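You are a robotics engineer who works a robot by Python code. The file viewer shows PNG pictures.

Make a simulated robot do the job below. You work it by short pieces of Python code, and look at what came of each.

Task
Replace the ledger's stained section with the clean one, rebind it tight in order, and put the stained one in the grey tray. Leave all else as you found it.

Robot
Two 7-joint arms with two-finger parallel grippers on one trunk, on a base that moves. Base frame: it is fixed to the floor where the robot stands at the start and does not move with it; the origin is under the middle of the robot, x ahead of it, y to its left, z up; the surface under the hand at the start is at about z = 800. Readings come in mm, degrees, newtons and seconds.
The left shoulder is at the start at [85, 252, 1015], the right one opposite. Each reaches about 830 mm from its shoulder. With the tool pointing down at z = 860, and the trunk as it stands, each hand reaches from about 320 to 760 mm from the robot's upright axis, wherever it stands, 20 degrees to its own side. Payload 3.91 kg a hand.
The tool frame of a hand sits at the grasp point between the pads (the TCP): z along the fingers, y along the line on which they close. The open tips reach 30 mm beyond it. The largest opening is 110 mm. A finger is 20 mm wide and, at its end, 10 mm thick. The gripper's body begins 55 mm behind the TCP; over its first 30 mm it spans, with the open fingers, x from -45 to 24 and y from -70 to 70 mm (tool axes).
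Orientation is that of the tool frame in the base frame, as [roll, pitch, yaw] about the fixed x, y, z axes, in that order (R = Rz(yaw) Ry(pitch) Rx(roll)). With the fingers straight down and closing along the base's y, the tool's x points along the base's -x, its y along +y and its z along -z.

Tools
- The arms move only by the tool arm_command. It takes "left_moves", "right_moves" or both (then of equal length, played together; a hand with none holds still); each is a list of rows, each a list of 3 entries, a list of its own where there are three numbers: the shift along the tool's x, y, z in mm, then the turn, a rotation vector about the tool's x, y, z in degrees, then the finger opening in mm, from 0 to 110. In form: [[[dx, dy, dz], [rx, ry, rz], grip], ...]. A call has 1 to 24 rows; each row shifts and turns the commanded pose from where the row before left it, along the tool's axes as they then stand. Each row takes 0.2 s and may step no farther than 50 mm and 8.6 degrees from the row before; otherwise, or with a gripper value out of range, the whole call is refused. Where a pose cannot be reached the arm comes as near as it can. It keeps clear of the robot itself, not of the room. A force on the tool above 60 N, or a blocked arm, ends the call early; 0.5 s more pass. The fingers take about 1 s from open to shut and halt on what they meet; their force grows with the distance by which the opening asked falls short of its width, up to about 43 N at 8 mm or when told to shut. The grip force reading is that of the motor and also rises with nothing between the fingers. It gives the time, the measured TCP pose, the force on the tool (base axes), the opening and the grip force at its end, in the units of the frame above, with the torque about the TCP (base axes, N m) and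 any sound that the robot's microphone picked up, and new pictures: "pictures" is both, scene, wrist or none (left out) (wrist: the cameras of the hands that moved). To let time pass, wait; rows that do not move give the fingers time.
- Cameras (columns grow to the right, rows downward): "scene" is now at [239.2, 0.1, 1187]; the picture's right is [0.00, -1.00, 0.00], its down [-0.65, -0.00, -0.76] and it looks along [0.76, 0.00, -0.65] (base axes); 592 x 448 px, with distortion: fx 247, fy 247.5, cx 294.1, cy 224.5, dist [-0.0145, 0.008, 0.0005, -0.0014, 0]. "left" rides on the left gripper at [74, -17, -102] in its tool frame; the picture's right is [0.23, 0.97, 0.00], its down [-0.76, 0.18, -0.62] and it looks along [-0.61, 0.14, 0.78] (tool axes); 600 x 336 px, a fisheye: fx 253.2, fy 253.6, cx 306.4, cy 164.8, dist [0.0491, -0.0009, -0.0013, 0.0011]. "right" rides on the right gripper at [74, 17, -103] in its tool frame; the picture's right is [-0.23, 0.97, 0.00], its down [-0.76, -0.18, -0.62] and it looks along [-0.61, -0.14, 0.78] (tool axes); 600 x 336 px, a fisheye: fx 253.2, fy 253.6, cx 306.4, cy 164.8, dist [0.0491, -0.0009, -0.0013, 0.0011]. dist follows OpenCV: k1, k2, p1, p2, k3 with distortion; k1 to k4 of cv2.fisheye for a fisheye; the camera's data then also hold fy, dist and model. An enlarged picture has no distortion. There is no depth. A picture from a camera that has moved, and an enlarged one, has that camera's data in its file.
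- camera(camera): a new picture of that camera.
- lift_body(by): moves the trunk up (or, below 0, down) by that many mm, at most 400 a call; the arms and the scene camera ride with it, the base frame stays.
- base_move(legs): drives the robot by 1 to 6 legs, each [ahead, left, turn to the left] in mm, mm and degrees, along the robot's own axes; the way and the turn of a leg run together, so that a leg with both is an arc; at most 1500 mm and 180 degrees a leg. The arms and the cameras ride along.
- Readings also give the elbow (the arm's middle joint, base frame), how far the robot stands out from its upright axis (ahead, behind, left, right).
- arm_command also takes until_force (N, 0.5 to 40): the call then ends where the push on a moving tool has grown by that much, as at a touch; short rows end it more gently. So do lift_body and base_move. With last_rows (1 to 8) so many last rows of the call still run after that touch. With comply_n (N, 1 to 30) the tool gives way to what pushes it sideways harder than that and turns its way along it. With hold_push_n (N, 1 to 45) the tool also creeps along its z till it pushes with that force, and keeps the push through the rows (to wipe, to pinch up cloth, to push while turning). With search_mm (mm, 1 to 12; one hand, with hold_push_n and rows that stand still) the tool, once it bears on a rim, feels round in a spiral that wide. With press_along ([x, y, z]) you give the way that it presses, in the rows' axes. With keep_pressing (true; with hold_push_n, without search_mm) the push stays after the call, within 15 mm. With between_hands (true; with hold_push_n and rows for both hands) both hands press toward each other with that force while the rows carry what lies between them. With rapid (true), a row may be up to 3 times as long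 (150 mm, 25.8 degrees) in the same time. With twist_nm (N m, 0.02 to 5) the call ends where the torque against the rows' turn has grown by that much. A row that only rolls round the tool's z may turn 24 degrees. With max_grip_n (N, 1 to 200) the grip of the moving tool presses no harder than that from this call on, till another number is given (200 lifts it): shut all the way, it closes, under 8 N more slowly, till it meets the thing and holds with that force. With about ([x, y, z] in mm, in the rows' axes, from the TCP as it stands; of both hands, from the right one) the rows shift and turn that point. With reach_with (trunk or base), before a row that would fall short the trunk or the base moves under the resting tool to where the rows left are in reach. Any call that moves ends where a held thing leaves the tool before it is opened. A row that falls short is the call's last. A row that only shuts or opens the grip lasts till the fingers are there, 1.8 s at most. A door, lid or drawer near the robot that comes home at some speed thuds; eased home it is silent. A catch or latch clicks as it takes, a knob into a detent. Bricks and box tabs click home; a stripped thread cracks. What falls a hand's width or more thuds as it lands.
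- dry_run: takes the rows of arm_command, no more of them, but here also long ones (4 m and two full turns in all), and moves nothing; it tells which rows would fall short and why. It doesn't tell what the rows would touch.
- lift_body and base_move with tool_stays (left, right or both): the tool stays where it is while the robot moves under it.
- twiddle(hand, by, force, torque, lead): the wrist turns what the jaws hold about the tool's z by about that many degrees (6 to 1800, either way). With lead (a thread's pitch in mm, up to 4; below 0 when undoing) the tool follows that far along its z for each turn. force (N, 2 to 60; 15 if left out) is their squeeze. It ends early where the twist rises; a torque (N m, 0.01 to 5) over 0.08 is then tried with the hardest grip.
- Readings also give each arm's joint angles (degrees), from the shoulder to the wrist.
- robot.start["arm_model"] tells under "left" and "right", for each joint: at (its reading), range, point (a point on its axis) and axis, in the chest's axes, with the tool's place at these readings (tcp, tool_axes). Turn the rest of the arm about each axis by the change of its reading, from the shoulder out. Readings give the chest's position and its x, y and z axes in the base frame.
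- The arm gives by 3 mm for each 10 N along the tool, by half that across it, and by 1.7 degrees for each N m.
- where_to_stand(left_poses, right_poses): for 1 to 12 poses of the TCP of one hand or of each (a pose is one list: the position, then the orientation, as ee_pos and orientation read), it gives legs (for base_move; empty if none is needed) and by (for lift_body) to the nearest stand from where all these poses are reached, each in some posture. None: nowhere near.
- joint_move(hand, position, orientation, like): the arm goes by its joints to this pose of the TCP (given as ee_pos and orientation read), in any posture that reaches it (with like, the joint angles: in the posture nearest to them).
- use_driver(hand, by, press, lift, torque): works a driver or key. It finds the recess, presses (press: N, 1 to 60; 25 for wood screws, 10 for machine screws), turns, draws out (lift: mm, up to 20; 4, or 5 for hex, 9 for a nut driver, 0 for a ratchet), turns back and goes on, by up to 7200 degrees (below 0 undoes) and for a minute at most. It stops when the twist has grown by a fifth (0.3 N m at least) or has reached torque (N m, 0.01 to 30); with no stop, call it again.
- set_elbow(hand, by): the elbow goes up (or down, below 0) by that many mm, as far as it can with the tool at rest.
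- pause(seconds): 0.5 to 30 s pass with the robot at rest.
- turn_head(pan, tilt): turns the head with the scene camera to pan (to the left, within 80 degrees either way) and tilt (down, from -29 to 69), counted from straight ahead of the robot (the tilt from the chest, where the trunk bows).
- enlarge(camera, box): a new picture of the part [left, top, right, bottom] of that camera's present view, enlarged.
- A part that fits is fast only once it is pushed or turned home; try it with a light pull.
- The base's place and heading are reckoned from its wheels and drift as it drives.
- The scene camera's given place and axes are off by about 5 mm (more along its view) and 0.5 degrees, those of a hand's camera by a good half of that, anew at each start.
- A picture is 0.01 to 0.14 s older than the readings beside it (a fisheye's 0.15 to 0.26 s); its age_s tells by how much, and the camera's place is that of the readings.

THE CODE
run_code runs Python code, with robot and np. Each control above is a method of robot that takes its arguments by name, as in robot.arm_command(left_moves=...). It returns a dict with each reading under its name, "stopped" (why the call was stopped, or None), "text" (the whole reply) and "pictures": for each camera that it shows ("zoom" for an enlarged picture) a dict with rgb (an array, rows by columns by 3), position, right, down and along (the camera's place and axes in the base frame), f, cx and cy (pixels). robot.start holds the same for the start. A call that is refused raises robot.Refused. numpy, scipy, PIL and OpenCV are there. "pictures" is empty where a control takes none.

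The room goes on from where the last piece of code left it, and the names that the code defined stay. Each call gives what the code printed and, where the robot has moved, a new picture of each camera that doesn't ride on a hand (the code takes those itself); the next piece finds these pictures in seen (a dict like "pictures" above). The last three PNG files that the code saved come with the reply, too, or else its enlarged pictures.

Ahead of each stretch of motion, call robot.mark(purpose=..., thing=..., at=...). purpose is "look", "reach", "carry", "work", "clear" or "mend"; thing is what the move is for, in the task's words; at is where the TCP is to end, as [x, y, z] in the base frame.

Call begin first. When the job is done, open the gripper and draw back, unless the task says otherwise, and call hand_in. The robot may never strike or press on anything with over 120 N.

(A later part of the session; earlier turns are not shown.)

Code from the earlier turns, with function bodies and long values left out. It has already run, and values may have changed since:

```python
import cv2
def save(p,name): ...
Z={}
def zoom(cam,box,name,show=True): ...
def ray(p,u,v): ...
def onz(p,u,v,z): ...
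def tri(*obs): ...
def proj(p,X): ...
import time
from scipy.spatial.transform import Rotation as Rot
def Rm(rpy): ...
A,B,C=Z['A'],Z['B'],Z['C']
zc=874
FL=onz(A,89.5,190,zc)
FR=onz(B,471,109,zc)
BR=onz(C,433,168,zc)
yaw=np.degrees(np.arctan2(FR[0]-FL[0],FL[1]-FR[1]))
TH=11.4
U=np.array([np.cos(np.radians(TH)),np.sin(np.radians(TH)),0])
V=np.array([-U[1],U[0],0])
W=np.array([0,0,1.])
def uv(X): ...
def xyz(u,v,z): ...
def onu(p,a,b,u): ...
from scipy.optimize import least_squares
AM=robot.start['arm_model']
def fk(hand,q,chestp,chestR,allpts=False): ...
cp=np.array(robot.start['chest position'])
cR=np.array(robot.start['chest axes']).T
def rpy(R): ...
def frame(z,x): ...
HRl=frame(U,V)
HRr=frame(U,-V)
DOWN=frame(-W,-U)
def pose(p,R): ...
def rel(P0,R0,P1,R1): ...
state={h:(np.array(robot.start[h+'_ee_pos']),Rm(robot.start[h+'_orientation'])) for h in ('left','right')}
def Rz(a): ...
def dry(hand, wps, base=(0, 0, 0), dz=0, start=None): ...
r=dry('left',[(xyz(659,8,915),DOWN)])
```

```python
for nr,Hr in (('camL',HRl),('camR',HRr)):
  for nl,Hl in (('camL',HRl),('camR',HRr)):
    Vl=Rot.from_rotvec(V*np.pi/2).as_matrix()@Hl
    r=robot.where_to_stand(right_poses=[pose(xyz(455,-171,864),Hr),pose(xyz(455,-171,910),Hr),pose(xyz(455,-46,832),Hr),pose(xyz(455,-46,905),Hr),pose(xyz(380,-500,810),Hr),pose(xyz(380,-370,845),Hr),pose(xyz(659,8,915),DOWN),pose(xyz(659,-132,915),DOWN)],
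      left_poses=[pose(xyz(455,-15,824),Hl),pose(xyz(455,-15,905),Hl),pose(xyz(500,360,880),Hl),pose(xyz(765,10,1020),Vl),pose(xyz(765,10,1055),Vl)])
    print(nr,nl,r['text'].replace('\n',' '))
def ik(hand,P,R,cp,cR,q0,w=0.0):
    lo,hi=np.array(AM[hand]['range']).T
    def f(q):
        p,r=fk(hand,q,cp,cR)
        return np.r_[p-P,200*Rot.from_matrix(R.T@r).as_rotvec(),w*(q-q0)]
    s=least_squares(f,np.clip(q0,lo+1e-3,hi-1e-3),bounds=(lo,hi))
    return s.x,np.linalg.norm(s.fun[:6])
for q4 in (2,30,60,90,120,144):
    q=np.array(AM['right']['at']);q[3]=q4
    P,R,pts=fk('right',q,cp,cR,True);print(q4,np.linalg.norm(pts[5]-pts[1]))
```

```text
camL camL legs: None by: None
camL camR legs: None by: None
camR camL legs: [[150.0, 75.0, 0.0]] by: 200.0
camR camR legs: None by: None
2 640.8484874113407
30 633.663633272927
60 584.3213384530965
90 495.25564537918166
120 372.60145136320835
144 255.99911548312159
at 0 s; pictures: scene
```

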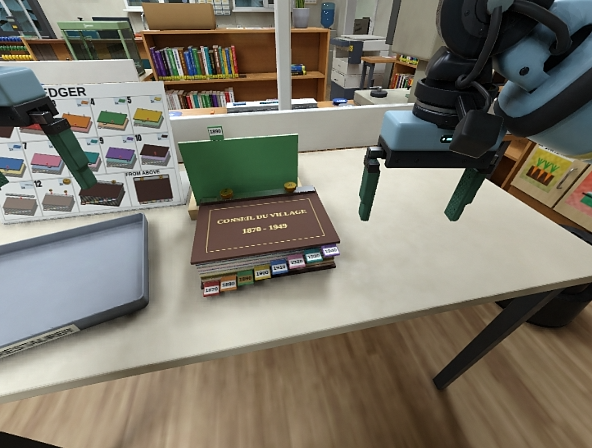

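```python
def rod(a,t):
    K=np.array([[0,-a[2],a[1]],[a[2],0,-a[0]],[-a[1],a[0],0]]);return np.eye(3)+np.sin(t)*K+(1-np.cos(t))*K@K
MOD={h:dict(ax=[np.array(a)/np.linalg.norm(a) for a in AM[h]['axis']],pt=np.array(AM[h]['point']),at=np.array(AM[h]['at']),tcp=np.array(AM[h]['tcp']),R=np.array(AM[h]['tool_axes']).T,lo=np.array(AM[h]['range'])[:,0],hi=np.array(AM[h]['range'])[:,1]) for h in AM}
def fkj(h,q):
    m=MOD[h];Rr=np.eye(3);t=np.zeros(3);ps=[];axs=[]
    for i in range(7):
        ps.append(Rr@m['pt'][i]+t);axs.append(Rr@m['ax'][i])
        Ri=rod(m['ax'][i],np.radians(q[i]-m['at'][i]));t=t+Rr@(m['pt'][i]-Ri@m['pt'][i]);Rr=Rr@Ri
    P=Rr@m['tcp']+t;ps=np.array(ps);axs=np.array(axs)
    J=np.vstack([np.cross(axs,P-ps).T,200*axs.T])
    return P,Rr@m['R'],J,ps
def ikf(h,P,R,cp,cR,q0,iters=80,center=0.3):
    m=MOD[h];P=cR.T@(P-cp);R=cR.T@R;q=np.array(q0,float);mid=(m['lo']+m['hi'])/2;half=(m['hi']-m['lo'])/2
    for it in range(iters):
        p,r,J,ps=fkj(h,q)
        E=R@r.T;w=cv2.Rodrigues(E)[0].ravel()
        e=np.r_[P-p,200*w]
        Ji=J.T@np.linalg.inv(J@J.T+100*np.eye(6))
        mg=np.minimum(q-m['lo'],m['hi']-q)
        g=-np.sign(q-mid)*np.exp(-mg/15)*center*(it<iters-10)
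        dq=Ji@e+(np.eye(7)-np.linalg.pinv(J)@J)@g
        n=np.abs(dq).max()
        if n>0.3:dq*=0.3/n
        q=np.clip(q+np.degrees(dq),m['lo'],m['hi'])
    return q,np.linalg.norm(e),np.minimum(q-m['lo'],m['hi']-q).min(),cp+cR@ps[3]
def chest(bu,bv,hd,z,bow,cx):
    Rb=Rz(hd);return xyz(bu,bv,0)+Rb@np.array([cx,0,z]),Rb@Rot.from_euler('y',bow,degrees=True).as_matrix()
rng=np.random.default_rng(0)
def sols(h,P,R,cp,cR,n=10):
    out=[]
    for k in range(n):
        q0=rng.uniform(MOD[h]['lo'],MOD[h]['hi'])*0.8
        q,e,mg,el=ikf(h,P,R,cp,cR,q0,60)
        if e<2 and not any(np.abs(q-o[0]).max()<25 for o in out): out.append((q,mg,el))
    return sorted(out,key=lambda o:-o[1])
def report(ch):
    T=[('right','nutR',xyz(659,-132,915),DOWN),('right','nutL',xyz(659,8,915),DOWN),('left','nutL',xyz(659,8,915),DOWN)]
    for nm,H in (('camL',HRl),('camR',HRr)):
        T+=[('right','1940hi '+nm,xyz(455,-171,910),H),('right','1900 '+nm,xyz(455,-46,832),H),('right','pile '+nm,xyz(380,-500,810),H),('left','1890 '+nm,xyz(455,-15,824),H),('left','clean '+nm,xyz(765,10,1050),Rot.from_rotvec(V*np.pi/2).as_matrix()@H)]
    for h,nm,P,R in T:
        s=sols(h,P,R,*ch)
        print(h,nm,' | '.join(f"{np.round(q).astype(int)} m{mg:.0f} el{np.round(uv(el)).astype(int)}" for q,mg,el in s[:2]))
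t0=time.time()
print('H1');report(chest(150,-40,TH,1200,35,68))
print('H2');report(chest(150,-40,TH,1200,10,20))
print(time.time()-t0)
```

```text
H1
right nutR [ 120   26  -98   99  -96   81 -107] m34 el[ 544 -414 1158]
right nutL [113   4 -89  81  78 -88  77] m27 el[ 561 -284 1119] | [ 124    3 -103   81  -89   76 -102] m26 el[ 568 -278 1176]
left nutL [117  20 -94  95  82 -84  76] m31 el[ 554  296 1142]
right 1940hi camL [ -20   -3  -25  134 -138  -17 -153] m10 el[ -23 -260  977] | [-18   1 -27 134  55  21  15] m10 el[ -16 -286  967]
right 1900 camL [ 17  11 -66 106  78  66   1] m34 el[ 146 -328  868] | [  -6   -7  -40  106 -136  -38 -159] m13 el[  38 -233  925]
right pile camL [-30  32  12 106  32  45  93] m36 el[  -7 -473 1046] | [ -5  76 -51 106  81  88  64] m27 el[ 184 -610 1098]
left 1890 camL [  20   15  -68  107 -100  -69    3] m37 el[158 271 869] | [ -10  -10  -33  107   31   34 -147] m13 el[ 23 138 940]
left clean camL [ 136   10 -100   66  -77   87  144] m28 el[ 562  242 1247] | [133  11 -95  66  99 -90 -35] m25 el[ 564  244 1233]
right 1940hi camR [ 26  38 -74 134 -88 -77  -6] m10 el[ 197 -472  910] | [ -22   -8  -22  134   25   14 -138] m10 el[ -27 -237  987]
right 1900 camR [ 29  15 -78 106 -93 -78   0] m37 el[ 204 -347  860] | [ -10  -12  -35  106   31   34 -150] m11 el[  25 -205  943]
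right pile camR [ -31   60  -11  106   66   69 -111] m35 el[  89 -577 1091] | [-23  12  27 106  -8  41 -55] m35 el[ -24 -374  993]
left 1890 camR [ -2   0 -43 107  53  43  17] m23 el[ 51 190 910] | [  -6   -4  -39  107 -135  -38 -158] m14 el[ 37 169 922]
left clean camR [ 137   10 -102   66  105  -86  144] m28 el[ 561  241 1252] | [134  11 -97  66 -79  89 -35] m26 el[ 563  243 1239]
H2
right nutR [  95   23  -98   87  -95   80 -115] m35 el[ 506 -394 1162] | [ 92  23 -94  87  83 -82  65] m33 el[ 504 -395 1149]
right nutL [ 91   0 -94  68  83 -83  68] m23 el[ 518 -264 1144] | [  96    0 -101   68  -89   78 -111] m23 el[ 521 -261 1168]
left nutL [  96   16 -101   83  -92   78 -112] m37 el[ 517  274 1170] | [ 95  16 -99  83  87 -79  68] m36 el[ 516  275 1164]
right 1940hi camL [ -38  -10  -20  131 -138   -9 -153] m13 el[ -35 -223  959] | [-23  18 -39 131  88  41  -8] m13 el[  36 -377  913]
right 1900 camL [-11   5 -54 103  74  53   4] m28 el[  88 -295  878] | [ -25  -10  -36  103 -134  -34 -161] m11 el[  23 -219  916]
right pile camL [ -20   76  -55  105  -95  -82 -116] m33 el[ 152 -608 1096] | [ -7  77 -70 105  87  86  63] m29 el[ 170 -610 1097]
left 1890 camL [  -6   11  -59  104 -100  -59    4] m34 el[113 249 873]
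left clean camL [108   3 -99  47 -78  89 133] m26 el[ 521  199 1238] | [107   3 -97  47 100 -90 -47] m25 el[ 521  200 1235]
right 1940hi camR [-19  22 -43 131 -90 -46  -8] m13 el[  53 -395  910] | [  9  37 -74 131 -80 -78  -5] m13 el[ 194 -471  915]
right 1900 camR [  6  13 -73 103 -90 -73   1] m36 el[ 177 -340  866] | [ -28  -13  -33  103   37   31 -154] m10 el[  15 -199  928]
right pile camR [-36   5  34 105 -32  40 -36] m28 el[ -31 -335  949] | [  23   78 -105  105   92   93 -117] m22 el[ 204 -611 1098]
left 1890 camR [ -8   9 -56 104  77  57   5] m32 el[101 241 876]
left clean camR [ 109    3 -101   47  -76   88  -47] m26 el[ 521  198 1242] | [102   3 -83  47  86 -96 134] m19 el[ 523  199 1209]
10.661892414093018
at 0 s; pictures: none, as the robot has not moved
```

```python
robot.mark(purpose='reach',thing='ledger',at=[float(a) for a in xyz(730,-62,900)])
r=robot.lift_body(by=200);print(r['text'])
```

```text
t: 3.0
left_ee_pos: [526.2, 334.2, 1239.6]
left_orientation: [-179.9, -0.2, 179.9]
left_wrist_force: [-1.0, -1.0, 0.1]
left_torque: [0.01, -0.01, 0.0]
left_opening: 110.1
left_grip_force: 0.1
left_joint angles: [-23.5, 144.1, 41.4, 76.2, 130.4, -88.4, 22.4]
left_elbow: [231.8, 430.2, 1421.3]
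right_ee_pos: [505.3, -154.9, 1202.8]
right_orientation: [-180.0, 0.1, -179.9]
right_wrist_force: [-0.7, 0.1, -0.4]
right_torque: [0.02, 0.03, 0.01]
right_opening: 109.9
right_grip_force: 0.1
right_joint angles: [113.1, 27.8, -69.2, 85.7, -85.6, 114.1, -120.2]
right_elbow: [339.3, -381.3, 1267.4]
trunk travel left (down, up): [-475.0, 39.0]
robot x, y, heading: [1.5, 1.0, -0.1]
stands out: [575.0, 280.0, 510.0, 460.0]
chest position: [15.4, 0.3, 1224.3]
chest axes: [[0.9588, 0.0, -0.2839], [0.0, 1.0, 0.0], [0.2839, 0.0, 0.9588]]
head pan, tilt: [0.0, 40.6]
at 3 s; pictures: scene
```

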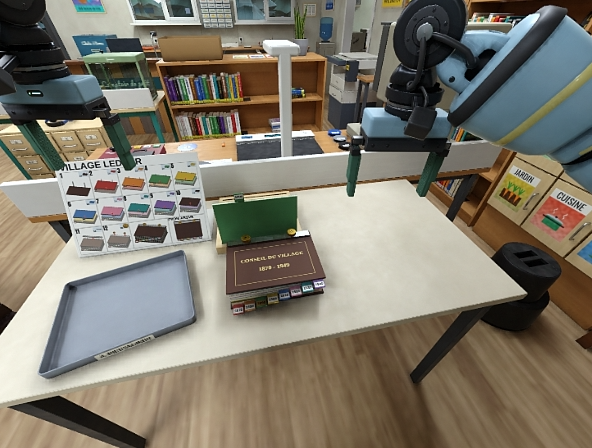

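```python
def upd(r):
    global last,cp,cR
    last=r
    for h in ('left','right'):
        if h+'_ee_pos' in r: state[h]=(np.array(r[h+'_ee_pos']),Rm(r[h+'_orientation']))
    if 'chest position' in r:
        cp=np.array(r['chest position']);cR=np.array(r['chest axes']).T
upd(r)
S2=zoom('scene',[200,180,340,325],'S2');T2=zoom('scene',[25,235,215,390],'T2');I2=zoom('scene',[55,150,215,260],'I2')
print(S2['position'],S2['along'])
def pitch(a): return Rot.from_rotvec(V*np.radians(a)).as_matrix()  # + = tip down
for bu,bv in ((120,-40),(150,-40),(180,-40),(150,0)):
    b=xyz(bu,bv,0);base=(b[0],b[1],TH)
    print('stand',bu,bv)
    rw=[(xyz(731,-62,895),pitch(-20)@DOWN),(xyz(659,-132,915),DOWN),(xyz(659,8,915),DOWN),(xyz(659,-62,905),Rz(90)@DOWN),(xyz(680,-370,830),Rz(90)@DOWN),(xyz(480,-200,950),pitch(45)@HRr),(xyz(460,-62,880),HRr),(xyz(375,-450,805),HRr),(xyz(455,-171,910),HRr),(xyz(340,-560,810),HRr),(xyz(455,-46,832),HRr)]
    print(dry('right',rw,base)['text'])
    lw=[(xyz(550,200,1050),pitch(45)@HRl),(xyz(455,-15,905),HRl),(xyz(455,-15,824),HRl),(xyz(500,370,880),HRl),(xyz(500,370,860),pitch(45)@HRl),(xyz(765,10,1050),pitch(90)@HRl),(xyz(455,-15,905),HRl)]
    print(dry('left',lw,base)['text'])
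```

```text
[ 150.4    0.1 1406.5] [ 0.8  0.  -0.7]
stand 120 -40
right hand would fall short: row 4, 5, 6, 7, 8, 9, 10, 11 (row 4: joint 7 at its end (1 is at the shoulder); short by 29.0 mm and 38.0 degrees; another posture of the arm reaches the last pose; with reach_with the robot looks for a place from which the rows are in reach)
left hand would fall short: row 2, 3, 4, 5, 6, 7 (row 2: joint 4 at its end (1 is at the shoulder); short by 262.0 mm and 43.0 degrees; another posture of the arm reaches the last pose; with reach_with the robot looks for a place from which the rows are in reach)
stand 150 -40
right hand would fall short: row 4, 5, 6, 7, 8, 9, 10, 11 (row 4: joint 7 at its end (1 is at the shoulder); short by 24.0 mm and 31.0 degrees; another posture of the arm reaches the last pose; with reach_with the robot looks for a place from which the rows are in reach)
left hand would fall short: row 1, 2, 3, 4, 5, 6, 7 (row 1: joint 4 at its end (1 is at the shoulder); short by 28.0 mm and 11.0 degrees; another posture of the arm reaches the last pose; with reach_with the robot looks for a place from which the rows are in reach)
stand 180 -40
right hand would fall short: row 4, 5, 6, 7, 8, 9, 10, 11 (row 4: joint 7 at its end (1 is at the shoulder); short by 19.0 mm and 24.0 degrees; another posture of the arm reaches the last pose; with reach_with the robot looks for a place from which the rows are in reach)
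left hand would fall short: row 1, 2, 3, 4, 5, 6, 7 (row 1: joint 4 at its end (1 is at the shoulder); short by 55.0 mm and 20.0 degrees; another posture of the arm reaches the last pose; with reach_with the robot looks for a place from which the rows are in reach)
stand 150 0
right hand would fall short: row 4, 5, 6, 7, 8, 9, 10, 11 (row 4: joint 7 at its end (1 is at the shoulder); short by 24.0 mm and 32.0 degrees; another posture of the arm reaches the last pose; with reach_with the robot looks for a place from which the rows are in reach)
left hand would fall short: row 1, 2, 3, 4, 5, 6, 7 (row 1: joint 4 at its end (1 is at the shoulder); short by 23.0 mm and 8.0 degrees; another posture of the arm reaches the last pose; with reach_with the robot looks for a place from which the rows are in reach)
at 3 s; pictures: scene, S2.png, T2.png, I2.png
```

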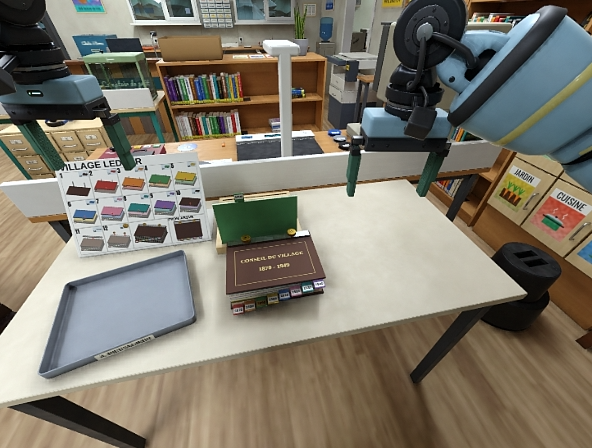

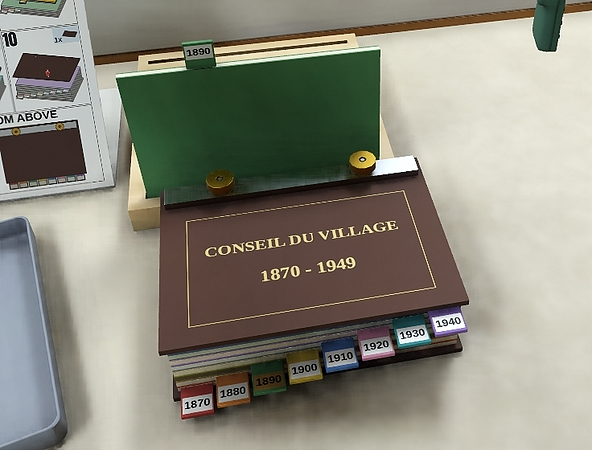

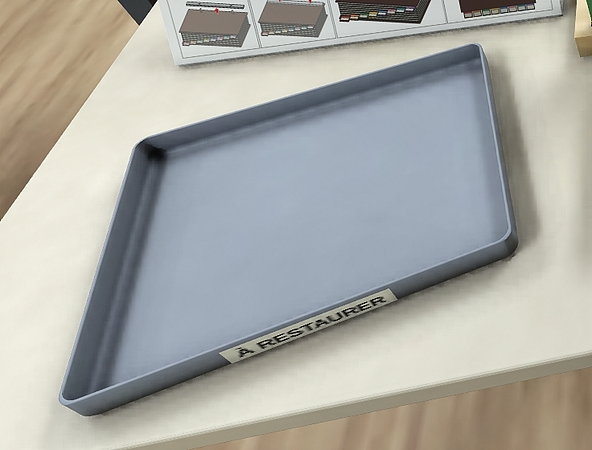

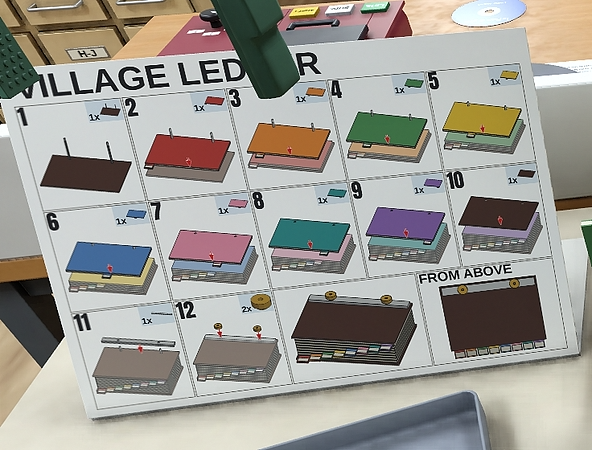

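```python
def short(r): return r['text'][:230].replace('(1 is at the shoulder)','').replace('with reach_with the robot looks for a place from which the rows are in reach','')
for bu,bv in ((120,-40),(150,-40),(190,-40)):
    b=xyz(bu,bv,0);base=(b[0],b[1],TH)
    print('stand',bu,bv)
    for nm,H in (('camL',HRl),('camR',HRr)):
        rw=[(xyz(731,-62,895),pitch(-20)@DOWN),(xyz(659,-132,915),DOWN),(xyz(659,8,915),DOWN),(xyz(659,-62,905),Rz(-90)@DOWN),(xyz(680,-370,830),Rz(-90)@DOWN),(xyz(480,-300,950),pitch(45)@H),(xyz(460,-62,880),H),(xyz(375,-450,805),H),(xyz(455,-171,910),H),(xyz(340,-560,810),H),(xyz(455,-46,832),H)]
        print('R',nm,short(dry('right',rw,base)))
        lw=[(xyz(700,200,1100),Rz(0)@DOWN),(xyz(765,10,1050),pitch(90)@H),(xyz(600,200,950),pitch(45)@H),(xyz(455,-15,905),H),(xyz(455,-15,824),H),(xyz(500,370,880),H),(xyz(500,370,860),pitch(45)@H)]
        print('L',nm,short(dry('left',lw,base)))
ch=chest(150,-40,TH,1224,16.5,15)
report(ch)
```

```text
stand 120 -40
R camL right hand would fall short: row 6, 7, 8, 9, 10, 11 (row 6: joint 4, 5 at its end ; short by 20.0 mm and 4.0 degrees; another posture of the arm reaches the last pose; with reach_with the robot looks for a pl
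L camL left hand would fall short: row 2, 3, 4, 5, 6, 7 (row 2: joint 1, 2 at its end ; short by 202.0 mm and 87.0 degrees; another posture of the arm reaches the last pose; with reach_with the robot looks for a pla
R camR right hand would fall short: row 6, 7, 8, 9, 10, 11 (row 6: joint 3, 4, 5 at its end ; short by 23.0 mm and 18.0 degrees; another posture of the arm reaches the last pose; with reach_with the robot looks for 
L camR left hand would fall short: row 2, 3, 4, 5, 6, 7 (row 2: joint 1, 2 at its end ; short by 202.0 mm and 87.0 degrees; another posture of the arm reaches the last pose; with reach_with the robot looks for a pla
stand 150 -40
R camL right hand would fall short: row 6, 7, 8, 9, 10, 11 (row 6: joint 4 at its end ; short by 42.0 mm and 8.0 degrees; the last pose is in reach with the trunk moved by -150.0 mm; with reach_with the robot looks 
L camL left hand would fall short: row 2, 3, 4, 5, 6, 7 (row 2: joint 1, 2 at its end ; short by 171.0 mm and 73.0 degrees; another posture of the arm reaches the last pose; with reach_with the robot looks for a pla
R camR right hand would fall short: row 6, 7, 8, 9, 10, 11 (row 6: joint 4, 5 at its end ; short by 43.0 mm and 31.0 degrees; another posture of the arm reaches the last pose; with reach_with the robot looks for a p
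L camR left hand would fall short: row 2, 3, 4, 5, 6, 7 (row 2: joint 1, 2 at its end ; short by 171.0 mm and 73.0 degrees; another posture of the arm reaches the last pose; with reach_with the robot looks for a pla
stand 190 -40
R camL right hand would fall short: row 6, 7, 8, 9, 10, 11 (row 6: joint 4 at its end ; short by 70.0 mm and 13.0 degrees; no clear posture reaches the last pose from here; it does with the base 0.0 mm ahead and 200
L camL left hand would fall short: row 2, 3, 4, 5, 6, 7 (row 2: joint 1, 2 at its end ; short by 139.0 mm and 60.0 degrees; another posture of the arm reaches the last pose; with reach_with the robot looks for a pla
R camR right hand would fall short: row 6, 7, 8, 9, 10, 11 (row 6: joint 4 at its end ; short by 68.0 mm and 49.0 degrees; the last pose is in reach with the trunk moved by -50.0 mm; with reach_with the robot looks 
L camR left hand would fall short: row 2, 3, 4, 5, 6, 7 (row 2: joint 1, 2 at its end ; short by 139.0 mm and 59.0 degrees; another posture of the arm reaches the last pose; with reach_with the robot looks for a pla
right nutR [ 102   21 -104   85  -93   75 -116] m40 el[ 503 -385 1188] | [ 101   21 -102   85   86  -76   64] m39 el[ 503 -387 1183]
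right nutL [  96   -1  -95   65  -98   81 -114] m22 el[ 510 -258 1155] | [ 87  -1 -81  65  69 -90  64] m22 el[ 500 -256 1114]
left nutL [ 101   15 -102   80   87  -76   66] m38 el[ 511  268 1180] | [  99   15  -99   80  -96   78 -114] m37 el[ 510  270 1170]
right 1940hi camL [  5  33 -62 127  96  67  -2] m17 el[ 142 -454  929] | [ -29   -8  -20  127 -136  -12 -152] m15 el[ -31 -238  968]
right 1900 camL [ -7   1 -48  98  66  48  11] m24 el[  71 -274  905] | [ -15   -8  -37   98 -131  -38 -159] m13 el[  36 -230  926]
right pile camL [   2   74  -72  100  -93  -85 -115] m30 el[ 164 -604 1099] | [ -37   52  -10  100 -119  -57 -107] m29 el[  34 -552 1071]
left 1890 camL [ 13  15 -72  99 -91 -72   7] m38 el[173 272 890] | [ -19  -11  -30   99   35   33 -147] m12 el[ 19 132 939]
left clean camL [108   2 -88  44  90 -92 -48] m23 el[ 518  194 1228]
right 1940hi camR [ 17  37 -74 127 -80 -77  -1] m17 el[ 193 -470  936] | [ -30  -11  -18  127   29   10 -139] m12 el[ -33 -222  974]
right 1900 camR [   2    7  -58   98 -102  -59    7] m30 el[ 114 -308  892] | [ -19  -14  -31   98   35   33 -149] m9 el[  20 -198  943]
right pile camR [-13  71 -53 100 -97 -79  65] m36 el[ 137 -600 1097] | [-29   8  29 100 -24  39 -45] m31 el[ -30 -355  970]
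left 1890 camR [ 15  16 -74  99  91  75   7] m39 el[183 275 890] | [ -8   2 -45  99  64  47  14] m25 el[ 63 203 907]
left clean camR [112   2 -98  44 -81  88 -48] m25 el[ 517  193 1244] | [101   1 -71  44  73 -99 131] m16 el[ 517  189 1199]
at 3 s; pictures: scene
```

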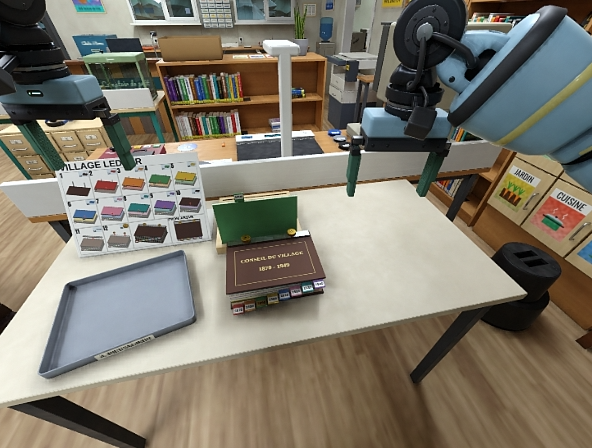

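```python
def mirror(wps,bv):
    M=np.eye(3)-2*np.outer(V,V);Fy=np.diag([1,-1,1])
    return [(M@(P-bv*V)+bv*V,M@R@Fy) for P,R in wps]
for bu,bv in ((110,-40),(140,-40),(170,-40),(140,0)):
    b=xyz(bu,bv,0);base=(b[0],b[1],TH)
    print('stand',bu,bv)
    H=HRl
    rw=[(xyz(731,-62,895),pitch(-20)@DOWN),(xyz(659,-132,915),DOWN),(xyz(659,8,915),DOWN),(xyz(659,-62,905),Rz(-90)@DOWN),(xyz(680,-370,830),Rz(-90)@DOWN),(xyz(640,-350,900),pitch(30)@H),(xyz(440,-300,880),H),(xyz(430,-62,870),H),(xyz(480,-62,910),H),(xyz(480,-350,910),H),(xyz(375,-450,805),H),(xyz(320,-450,805),H),(xyz(420,-171,864),H),(xyz(455,-171,910),H),(xyz(455,-460,910),H),(xyz(340,-560,810),H),(xyz(310,-560,810),H),(xyz(310,-400,830),H),(xyz(420,-46,832),H),(xyz(455,-46,910),H)]
    print('R',short(dry('right',rw,base)))
    H=HRr
    lw=[(xyz(700,200,1100),Rz(45)@DOWN),(xyz(765,10,1050),pitch(90)@H),(xyz(765,10,1020),pitch(90)@H),(xyz(765,10,1080),pitch(90)@H),(xyz(640,10,1080),pitch(45)@H),(xyz(520,0,980),pitch(5)@H),(xyz(455,-15,905),H),(xyz(455,-15,824),H),(xyz(425,-15,824),H),(xyz(455,-15,905),H),(xyz(500,370,890),H),(xyz(510,370,855),pitch(15)@H),(xyz(510,370,840),pitch(45)@H)]
    print('L',short(dry('right',mirror(lw,bv),base)))
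```

```text
stand 110 -40
R right hand would fall short: row 6, 7, 8, 9, 10, 11, 12, 13, 14, 15, 19 (row 6: joint 5 at its end ; short by 15.0 mm and 12.0 degrees; no clear posture reaches the last pose from here; it does with the base 
L right hand would fall short: row 2, 3, 4, 7, 8, 9, 10, 11, 12, 13 (row 2: the arm is stretched; short by 18.0 mm and 4.0 degrees; another posture of the arm reaches the last pose; with reach_with the robot looks for a place from w
stand 140 -40
R right hand would fall short: row 6, 7, 8, 9, 10, 11, 12, 13, 14, 15, 19, 20 (row 6: joint 5 at its end ; short by 18.0 mm and 13.0 degrees; no clear posture reaches the last pose from here; it does with the b
L right hand would fall short: row 6, 7, 8, 9, 10, 11, 12, 13 (row 6: the arm would meet the robot's body; short by 13.0 mm and 3.0 degrees; another posture of the arm reaches the last pose; with reach_with the robot looks for a pla
stand 170 -40
R right hand would fall short: row 6, 7, 8, 9, 10, 11, 12, 13, 14, 15, 19, 20 (row 6: joint 5 at its end ; short by 19.0 mm and 14.0 degrees; no clear posture reaches the last pose from here; it does with the b
L right hand would fall short: row 6, 7, 8, 9, 10, 11, 12, 13 (row 6: the arm would meet the robot's body; short by 27.0 mm and 7.0 degrees; another posture of the arm reaches the last pose; with reach_with the robot looks for a pla
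stand 140 0
R right hand would fall short: row 8 (row 8: the arm would meet the robot's body; short by 151.0 mm and 0.0 degrees; no clear posture reaches the last pose from here; it does with the base -71.0 mm ahead and 71.0 to the left; it doe
L right hand would fall short: row 6, 7, 8, 9, 10, 11, 12, 13 (row 6: the arm would meet the robot's body; short by 14.0 mm and 4.0 degrees; another posture of the arm reaches the last pose; with reach_with the robot looks for a pla
at 3 s; pictures: scene
```

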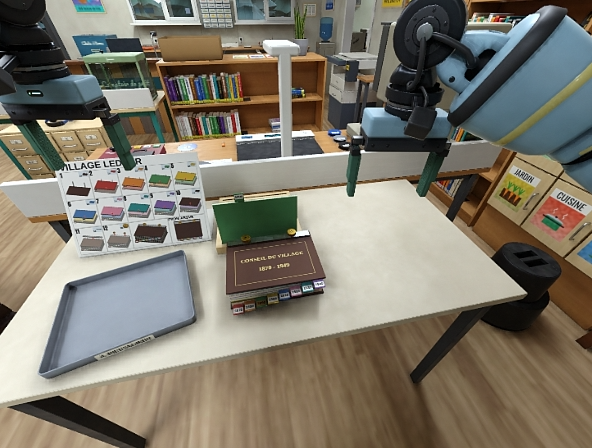

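```python
X=np.array([1.,0,0]);Y=np.array([0,1.,0])
HB=frame(X,Y);DB=frame(-W,-X)
def pitchB(a): return Rot.from_rotvec(Y*np.radians(a)).as_matrix()
import re
def firstshort(r):
    m=re.search(r'\(row (\d+): ([^;]*); short by ([\d.]+) mm',r['text'])
    return (int(m.group(1)),m.group(2)[:22],float(m.group(3))) if m else None
for y in (-130,-60,-20,20,60):
  out=[]
  for z in (824,870,910):
    pre=[(np.array([560,-155,1000.]),Rz(-90)@DB),(np.array([560,-100,900.]),pitchB(45)@HB),(np.array([520,y,z*1.]),HB)]
    xs=list(range(420,220,-10))
    f=firstshort(dry('right',pre+[(np.array([x,y,z*1.]),HB) for x in xs]))
    out.append((z,(xs[f[0]-4] if f[0]>3 else f'pre{f[0]}',f[1]) if f else None))
  print(y,out)
```

```text
-130 [(824, ('pre3', 'joint 3, 5 at its end ')), (870, ('pre3', 'joint 3, 5 at its end ')), (910, ('pre3', 'joint 3, 5 at its end '))]
-60 [(824, ('pre3', 'joint 3, 5 at its end ')), (870, ('pre3', 'joint 3, 5 at its end ')), (910, ('pre3', 'joint 3, 5 at its end '))]
-20 [(824, ('pre3', 'joint 3, 5 at its end ')), (870, ('pre3', 'joint 3, 5 at its end ')), (910, ('pre3', 'joint 3, 5 at its end '))]
20 [(824, ('pre3', 'joint 3, 5 at its end ')), (870, ('pre3', 'joint 3, 5 at its end ')), (910, ('pre3', 'joint 3, 5 at its end '))]
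60 [(824, ('pre3', 'joint 3, 5 at its end ')), (870, ('pre3', 'joint 3, 5 at its end ')), (910, ('pre3', 'the arm would meet the'))]
at 3 s; pictures: scene
```

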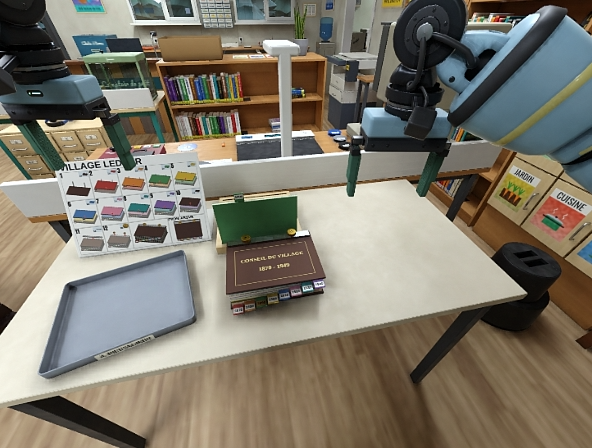

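```python
b=xyz(140,0,0);Tb=Rz(TH)
def toB(wps,bu,bv,hd):
    b=xyz(bu,bv,0);Tb=Rz(hd);return [(Tb.T@(P-b),Tb.T@R) for P,R in wps]
PRE=toB([(xyz(659,-62,905),Rz(-90)@DOWN),(xyz(680,-370,830),Rz(-90)@DOWN),(xyz(640,-350,900),pitch(30)@HRl),(xyz(440,-300,880),HRl)],140,0,TH)
HBr=frame(X,-Y);HBu=frame(X,W);HBd=frame(X,-W)
for mid in (HBu,HBd):
    print(firstshort(dry('right',PRE+[(PRE[-1][0],mid),(PRE[-1][0],HBr)])))
    print(short(dry('right',PRE+[(PRE[-1][0],mid),(PRE[-1][0],HBr)])))
```

```text
None
every row is in reach
(5, 'joint 5, 7 at its end ', 2.0)
right hand would fall short: row 5, 6 (row 5: joint 5, 7 at its end ; short by 2.0 mm and 14.0 degrees; another posture of the arm reaches the last pose; with reach_with the robot looks for a place from which
at 3 s; pictures: scene
```

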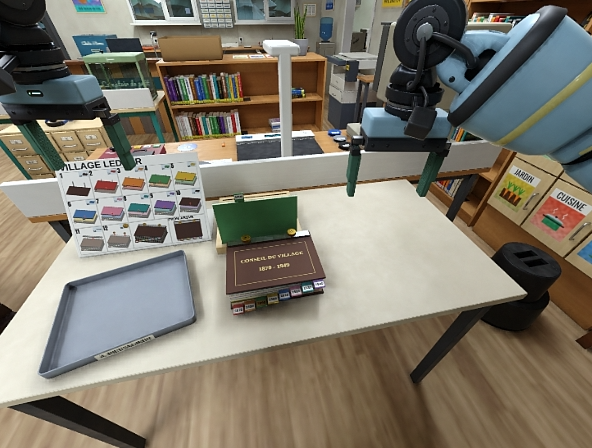

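```python
PRE2=PRE+[(PRE[-1][0],HBu),(PRE[-1][0],HBr)]
for y in (-130,-80,-40,0,40):
  out=[]
  for z in (824,870,910):
    pre=PRE2+[(np.array([440,-250,z*1.]),HBr),(np.array([440,y,z*1.]),HBr)]
    xs=list(range(400,240,-10))
    f=firstshort(dry('right',pre+[(np.array([x,y,z*1.]),HBr) for x in xs]))
    out.append((z,(xs[f[0]-9] if f[0]>8 else f'pre{f[0]}',f[1]) if f else None))
  print(y,out)
```

```text
-130 [(824, (330, 'the arm would meet the')), (870, (340, 'the arm would meet the')), (910, (350, 'the arm would meet the'))]
-80 [(824, (340, 'the arm would meet the')), (870, (360, 'the arm would meet the')), (910, (360, 'the arm would meet the'))]
-40 [(824, (330, 'the arm would meet the')), (870, (340, 'the arm would meet the')), (910, (340, 'the arm would meet the'))]
0 [(824, ('pre8', 'the arm would meet the')), (870, ('pre8', 'the arm would meet the')), (910, ('pre8', 'the arm would meet the'))]
40 [(824, ('pre8', 'the arm would meet the')), (870, ('pre8', 'the arm would meet the')), (910, (300, 'the arm would meet the'))]
at 3 s; pictures: scene
```

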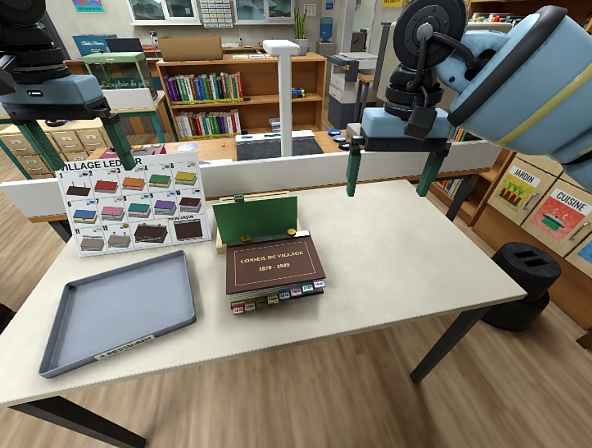

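```python
PR=np.array([560,-90,1070.]);RR=pitchB(-15)@DB
PL=np.array([520,230,1090.]);RL=DB
qR,e,mg,el=ikf('right',PR,RR,cp,cR,[101,21,-102,85,86,-76,64]);print(qR,e,mg,el)
qL,e,mg,el=ikf('left',PL,RL,cp,cR,[101,21,-102,85,86,-76,64]);print(qL,e,mg,el)
def show(r,hands=('left','right')):
    upd(r)
    print('t',r.get('t'),'stopped',r['stopped'])
    for h in hands:
        P,R=state[h]
        print(' ',h,'uvz',uv(P),'z-axis',np.round(uv(R[:,2]),3).tolist(),'x-axis',np.round(uv(R[:,0]),3).tolist(),'F',uv(np.array(r[h+'_wrist_force'])),'T',np.round(uv(np.array(r[h+'_torque'])),2).tolist(),'open',r[h+'_opening'],'gf',r[h+'_grip_force'],'q',np.round(r[h+'_joint angles']).astype(int),'el',np.round(uv(np.array(r[h+'_elbow']))).astype(int))
    known=('t:','left_','right_','trunk','robot x','stands','chest','head')
    for l in r['text'].split('\n'):
        if not l.startswith(known): print('  >',l)
robot.mark(purpose='reach',thing='ledger',at=[float(a) for a in xyz(730,-62,900)])
try:
    r=robot.joint_move(hand='right',position=[float(a) for a in PR],orientation=rpy(RR),like=[float(a) for a in qR]);show(r)
    robot.mark(purpose='reach',thing="ledger's left nut",at=[float(a) for a in xyz(659,8,915)])
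    r=robot.joint_move(hand='left',position=[float(a) for a in PL],orientation=rpy(RL),like=[float(a) for a in qL]);show(r)
except robot.Refused as ex: print('refused',ex)
```

```text
[116.4  22.6 -98.2  87.5  85.7 -79.7  65.6] 2.6097336092628547e-13 35.286471716910484 [ 349.1 -352.4 1269.2]
[ 122.3   40.3 -102.5   91.5  101.9  -87.6   49.7] 1.6133584359550269e-13 27.393014924630805 [ 298.8  445.1 1286.7]
t 9.0 stopped None
  left uvz [ 579.1  223.4 1241.5] z-axis [-0.0, -0.0, -1.0] x-axis [-0.98, 0.198, 0.0] F [ 0.7 -1.2 -1. ] T [-0.03, -0.03, 0.01] open 110.1 gf 0.0 q [-24 144  41  76 130 -88  22] el [ 313  377 1422]
  right uvz [ 531.1 -198.4 1070.2] z-axis [0.254, -0.049, -0.966] x-axis [-0.947, 0.191, -0.259] F [ 0.1 -0.1 -0.5] T [-0.0, -0.01, 0.01] open 109.9 gf 0.1 q [114  23 -95  87  83 -82  65] el [ 273 -417 1261]
t 15.1 stopped None
  left uvz [ 555.6  122.  1089.1] z-axis [-0.002, 0.0, -1.0] x-axis [-0.98, 0.201, 0.002] F [ 0.1  0.2 -0.5] T [0.01, 0.01, -0.02] open 110.1 gf 0.0 q [119  41 -98  91 100 -90  50] el [ 381  377 1279]
  right uvz [ 531.2 -198.6 1070.3] z-axis [0.256, -0.05, -0.965] x-axis [-0.946, 0.191, -0.261] F [-0.3 -0.8  0.8] T [-0.0, -0.02, -0.02] open 109.9 gf 0.1 q [114  23 -95  87  83 -82  65] el [ 272 -416 1260]
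at 15 s; pictures: scene
```

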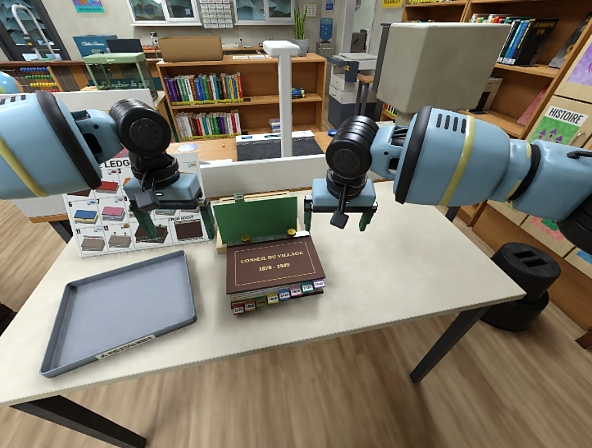

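```python
def allshort(r):
    t=r['text']
    if 'every row' in t: return 'ok'
    return re.search(r'short: (.*?degrees)',t).group(1).replace('(1 is at the shoulder)','')
for bu,bv in ((60,-30),(80,-30),(100,-30),(120,-30),(80,-60),(100,-60)):
    b=xyz(bu,bv,0);base=(b[0],b[1],TH)
    print('stand',bu,bv)
    H=HRr
    rw=[(xyz(737,-62,895),pitch(-20)@DOWN),(xyz(659,-132,915),DOWN),(xyz(659,-62,905),Rz(90)@DOWN),(xyz(680,-370,830),Rz(90)@DOWN),(xyz(640,-250,920),pitch(40)@H),(xyz(470,-150,880),H),(xyz(445,-62,862),H),(xyz(480,-62,915),H),(xyz(480,-350,915),H),(xyz(375,-450,805),H),(xyz(320,-450,805),H),(xyz(420,-171,864),H),(xyz(455,-171,915),H),(xyz(455,-460,915),H),(xyz(340,-560,810),H),(xyz(310,-560,810),H),(xyz(310,-400,830),H),(xyz(425,-46,832),H),(xyz(455,-46,915),H)]
    print(' R',allshort(dry('right',rw,base)))
    H=HRl
    lw=[(xyz(659,8,915),DOWN),(xyz(620,115,830),DOWN),(xyz(600,100,920),pitch(40)@H),(xyz(440,60,880),H),(xyz(425,-15,824),H),(xyz(455,-15,915),H),(xyz(480,330,900),H),(xyz(510,330,855),pitch(15)@H),(xyz(510,330,840),pitch(45)@H),(xyz(680,100,1050),pitch(70)@H),(xyz(690,10,1020),pitch(90)@H),(xyz(690,10,1070),pitch(90)@H),(xyz(600,10,1050),pitch(45)@H),(xyz(500,0,960),pitch(5)@H),(xyz(455,-15,915),H),(xyz(455,-15,824),H),(xyz(425,-15,824),H)]
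    print(' L',allshort(dry('left',lw,base)))
    print(' Lclean',allshort(dry('left',[(xyz(765,10,1020),pitch(90)@H),(xyz(765,10,1070),pitch(90)@H)],base)))
```

```text
stand 60 -30
 R ok
 L ok
 Lclean row 1, 2 (row 1: the arm is stretched; short by 71.0 mm and 23.0 degrees
stand 80 -30
 R ok
 L ok
 Lclean row 1, 2 (row 1: the arm is stretched; short by 49.0 mm and 16.0 degrees
stand 100 -30
 R ok
 L ok
 Lclean row 1, 2 (row 1: the arm is stretched; short by 28.0 mm and 10.0 degrees
stand 120 -30
 R ok
 L ok
 Lclean row 1, 2 (row 1: the arm is stretched; short by 5.0 mm and 2.0 degrees
stand 80 -60
 R ok
 L ok
 Lclean row 1, 2 (row 1: the arm is stretched; short by 39.0 mm and 14.0 degrees
stand 100 -60
 R ok
 L ok
 Lclean row 1, 2 (row 1: the arm is stretched; short by 17.0 mm and 6.0 degrees
at 15 s; pictures: scene
```

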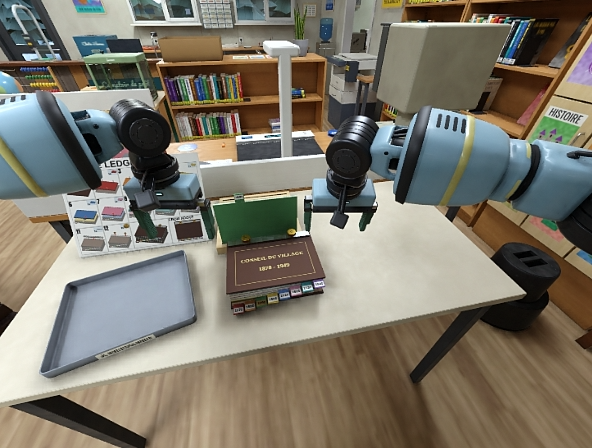

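```python
def test(bu,bv,hd=TH):
    b=xyz(bu,bv,0);base=(b[0],b[1],hd)
    print('stand',bu,bv,hd)
    H=HRr
    rw=[(xyz(737,-62,895),pitch(-20)@DOWN),(xyz(659,-132,915),DOWN),(xyz(659,-62,905),Rz(90)@DOWN),(xyz(680,-370,830),Rz(90)@DOWN),(xyz(640,-250,920),pitch(40)@H),(xyz(470,-150,880),H),(xyz(445,-62,862),H),(xyz(480,-62,915),H),(xyz(480,-350,915),H),(xyz(375,-450,805),H),(xyz(320,-450,805),H),(xyz(420,-171,864),H),(xyz(455,-171,915),H),(xyz(455,-460,915),H),(xyz(340,-560,810),H),(xyz(310,-560,810),H),(xyz(310,-400,830),H),(xyz(420,-46,832),H),(xyz(455,-46,915),H)]
    print(' R',allshort(dry('right',rw,base)))
    H=HRl
    lw=[(xyz(659,8,915),DOWN),(xyz(620,115,830),DOWN),(xyz(600,100,920),pitch(40)@H),(xyz(440,60,880),H),(xyz(420,-15,824),H),(xyz(455,-15,915),H),(xyz(480,330,900),H),(xyz(510,330,855),pitch(15)@H),(xyz(510,330,840),pitch(45)@H),(xyz(680,100,1050),pitch(70)@H),(xyz(765,10,1020),pitch(90)@H),(xyz(765,10,1070),pitch(90)@H),(xyz(660,10,1070),pitch(45)@H),(xyz(520,0,960),pitch(5)@H),(xyz(455,-15,915),H),(xyz(455,-15,824),H),(xyz(420,-15,824),H)]
    print(' L',allshort(dry('left',lw,base)))
for a in ((130,-30),(140,-30),(150,-30),(160,-30),(130,-50),(140,-50),(150,-50),(120,-40,6),(130,-40,6),(140,-40,6),(120,-30,0)): test(*a)
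```

```text
stand 130 -30 11.4
 R ok
 L ok
stand 140 -30 11.4
 R ok
 L ok
stand 150 -30 11.4
 R ok
 L ok
stand 160 -30 11.4
 R row 12, 13, 18, 19 (row 12: the arm would meet the robot's body; short by 54.0 mm and 0.0 degrees
 L ok
stand 130 -50 11.4
 R ok
 L ok
stand 140 -50 11.4
 R ok
 L ok
stand 150 -50 11.4
 R ok
 L ok
stand 120 -40 6
 R ok
 L ok
stand 130 -40 6
 R ok
 L ok
stand 140 -40 6
 R ok
 L ok
stand 120 -30 0
 R ok
 L ok
at 15 s; pictures: scene
```

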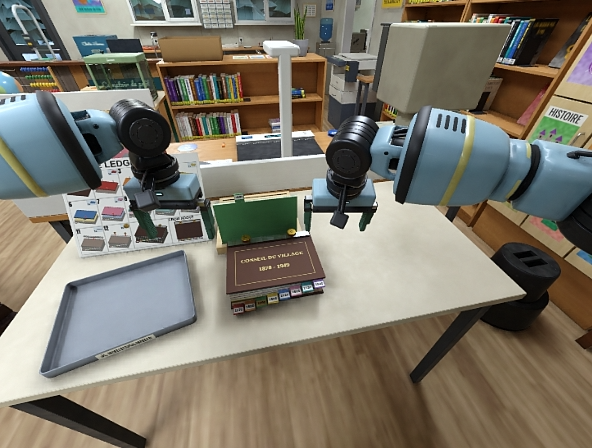

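```python
robot.mark(purpose='reach',thing='ledger',at=[float(a) for a in xyz(730,-62,900)])
r=robot.base_move(legs=[[131,-20,5]]);show(r);print(r['robot x, y, heading'],r['chest position'],r['stands out'])
r=robot.turn_head(pan=0,tilt=58);show(r)
p=r['pictures']['scene'];print({k:v for k,v in p.items() if k!='rgb'})
for c in ['left','right']:
    p=robot.camera(camera=c)['pictures'][c];Z[c]=p;save(p,c+'.png')
```

```text
t 17.0 stopped None
  left uvz [ 668.   133.4 1090.6] z-axis [0.0, 0.002, -1.0] x-axis [-0.994, 0.11, 0.0] F [ 0.1  0.4 -0.7] T [0.03, -0.04, -0.02] open 110.1 gf 0.1 q [119  41 -98  91 100 -90  50] el [ 470  372 1274]
  right uvz [ 671.5 -189.3 1070.4] z-axis [0.259, -0.026, -0.965] x-axis [-0.96, 0.104, -0.261] F [ 0.5  0.5 -0.8] T [0.0, 0.02, 0.04] open 109.9 gf 0.1 q [114  23 -95  87  83 -82  65] el [ 431 -427 1260]
[129.2, -18.9, 5.0] [144.5, -12.2, 1226.8] [588.0, 280.0, 519.0, 421.0]
t 18.2 stopped None
  left uvz [ 668.2  134.6 1089.8] z-axis [0.0, 0.002, -1.0] x-axis [-0.994, 0.11, 0.0] F [1.  0.2 0.5] T [-0.03, -0.0, 0.03] open 110.1 gf 0.0 q [119  41 -98  91 100 -90  50] el [ 470  372 1274]
  right uvz [ 672.7 -189.1 1070.1] z-axis [0.259, -0.026, -0.965] x-axis [-0.96, 0.104, -0.261] F [-0.6 -0.3 -0.1] T [0.02, -0.0, 0.0] open 109.9 gf 0.0 q [114  23 -95  87  83 -82  65] el [ 438 -430 1259]
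{'position': array([ 262.3,   -1.8, 1384. ]), 'right': array([ 0.1, -1. ,  0. ]), 'down': array([-0.8, -0.1, -0.5]), 'along': array([ 0.5,  0. , -0.8]), 'f': 247.0, 'cx': 294.1, 'cy': 224.5, 'fy': 247.5, 'dist': array([-0.,  0.,  0., -0.,  0.]), 'model': 'radial', 'age_s': 0.029}
at 18 s; pictures: scene, left.png, right.png
```

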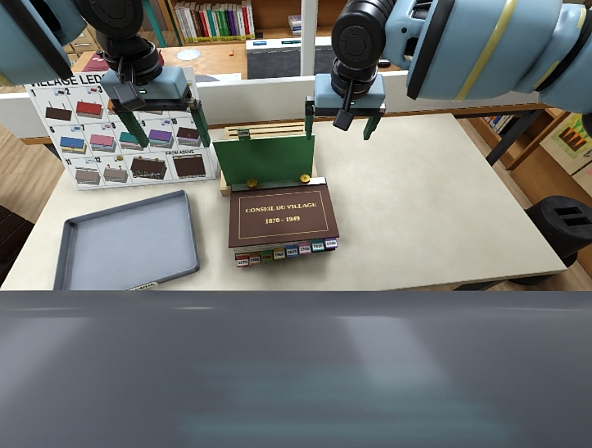

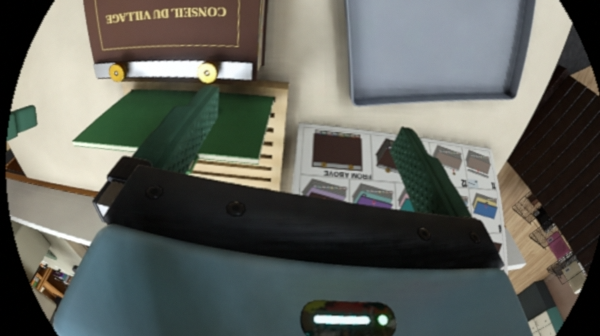

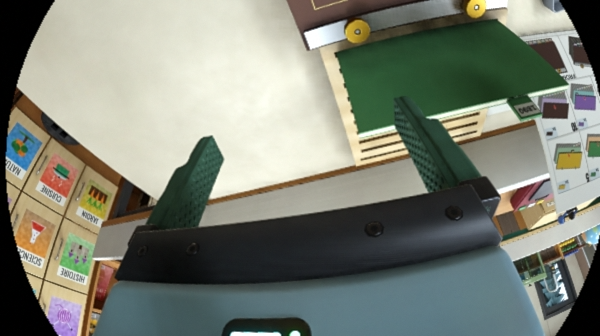

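```python
S3=zoom('scene',[205,120,350,275],'S3')
L3=zoom('left',[85,20,290,130],'L3')
R3=zoom('right',[295,0,510,100],'R3')
```

```text
at 18 s; pictures: S3.png, L3.png, R3.png
```

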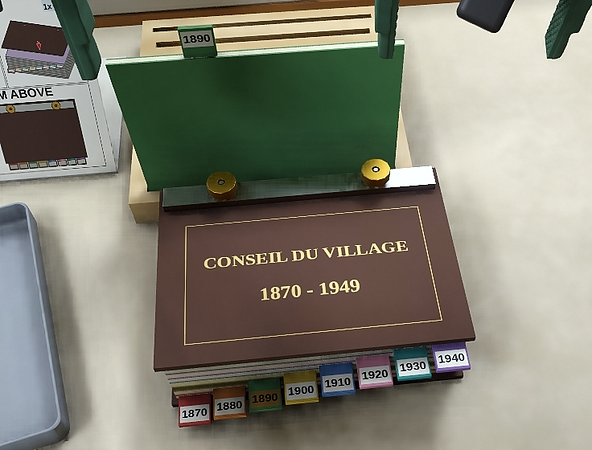

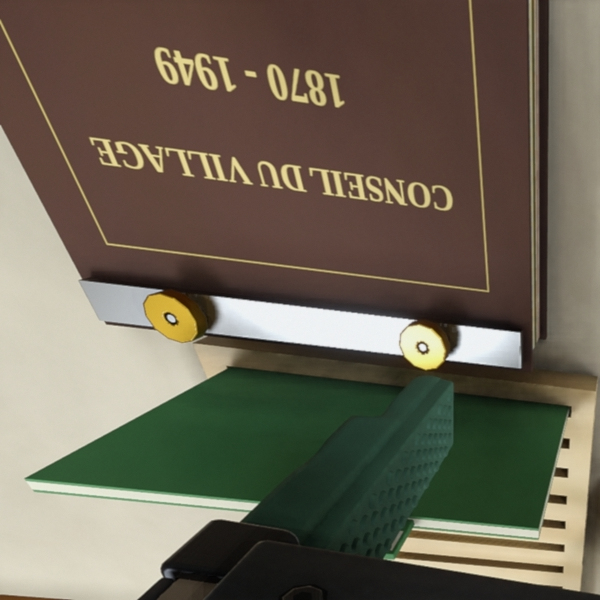

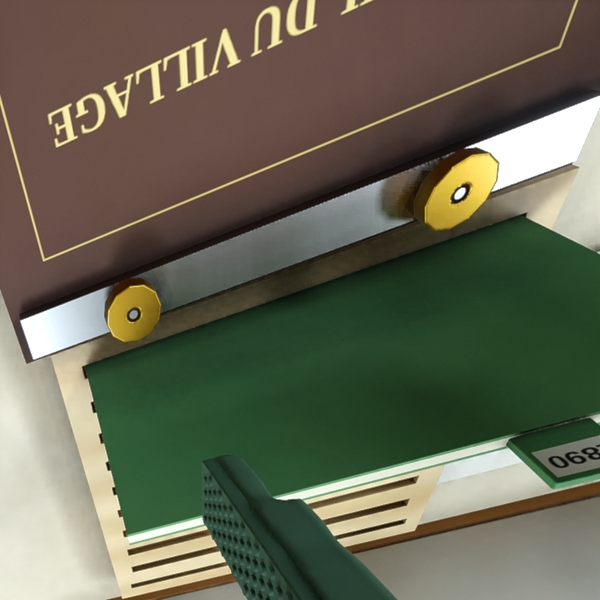

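```python
pts={'postL':[(S3,221.3,182.6),(L3,423,348),(R3,460.5,194)],'postR':[(S3,375.3,169.3),(L3,170.5,319),(R3,133.5,315.5)],
'goldBL':[(S3,186,226),(L3,488.5,291),(R3,560.5,45.5)],'goldBR':[(S3,419.5,207),(L3,107,244),(R3,45,260)],
'greenTL':[(S3,106,64),(L3,539.5,528)],'greenTR':[(S3,405,45),(L3,25,479),(R3,127,535)]}
for k,o in pts.items():
    Xp,e=tri(*o);print(k,uv(Xp),e,'hands only',uv(tri(*o[1:])[0]) if len(o)>2 else '', 'scene on z',uv(onz(*o[0],Xp[2])))
for k,(a,b) in {'FL':(153,368),'FR':(475.5,338),'BR':(436,168)}.items(): print(k,uv(onz(S3,a,b,874)))
Sc=robot.camera(camera='scene')['pictures']['scene']
print(uv(onz(Sc,560,270,800)),uv(onz(Sc,400,287,800)))
zoom('scene',[360,255,470,300],'E')
```

```text
postL [704.   10.3 891.6] [0.4, 3.0, 2.8] hands only [704.   10.5 891.5] scene on z [704.1   9.9 891.6]
postR [ 703.8 -131.8  892.8] [1.1, 2.7, 2.8] hands only [ 704.  -132.6  892.2] scene on z [ 704.1 -130.8  892.8]
goldBL [672.9  45.9 871. ] [1.3, 3.6, 2.5] hands only [672.8  46.6 869.8] scene on z [674.2  45.3 871. ]
goldBR [ 673.2 -168.1  871. ] [0.6, 2.8, 2.6] hands only [ 673.1 -167.7  871. ] scene on z [ 673.5 -168.7  871. ]
greenTL [760.8  92.8 982.1] [2.2, 2.2] hands only  scene on z [763.7  92.  982.1]
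greenTR [ 758.5 -161.1  984.4] [1.2, 1.8, 2.4] hands only [ 758.9 -162.   984.2] scene on z [ 758.  -159.9  984.4]
FL [530.7  69.4 874. ]
FR [ 530.1 -191.   874. ]
BR [ 716.7 -191.4  874. ]
[ 414.5 -746.1  800. ] [ 416.1 -328.5  800. ]
at 18 s; pictures: E.png
```

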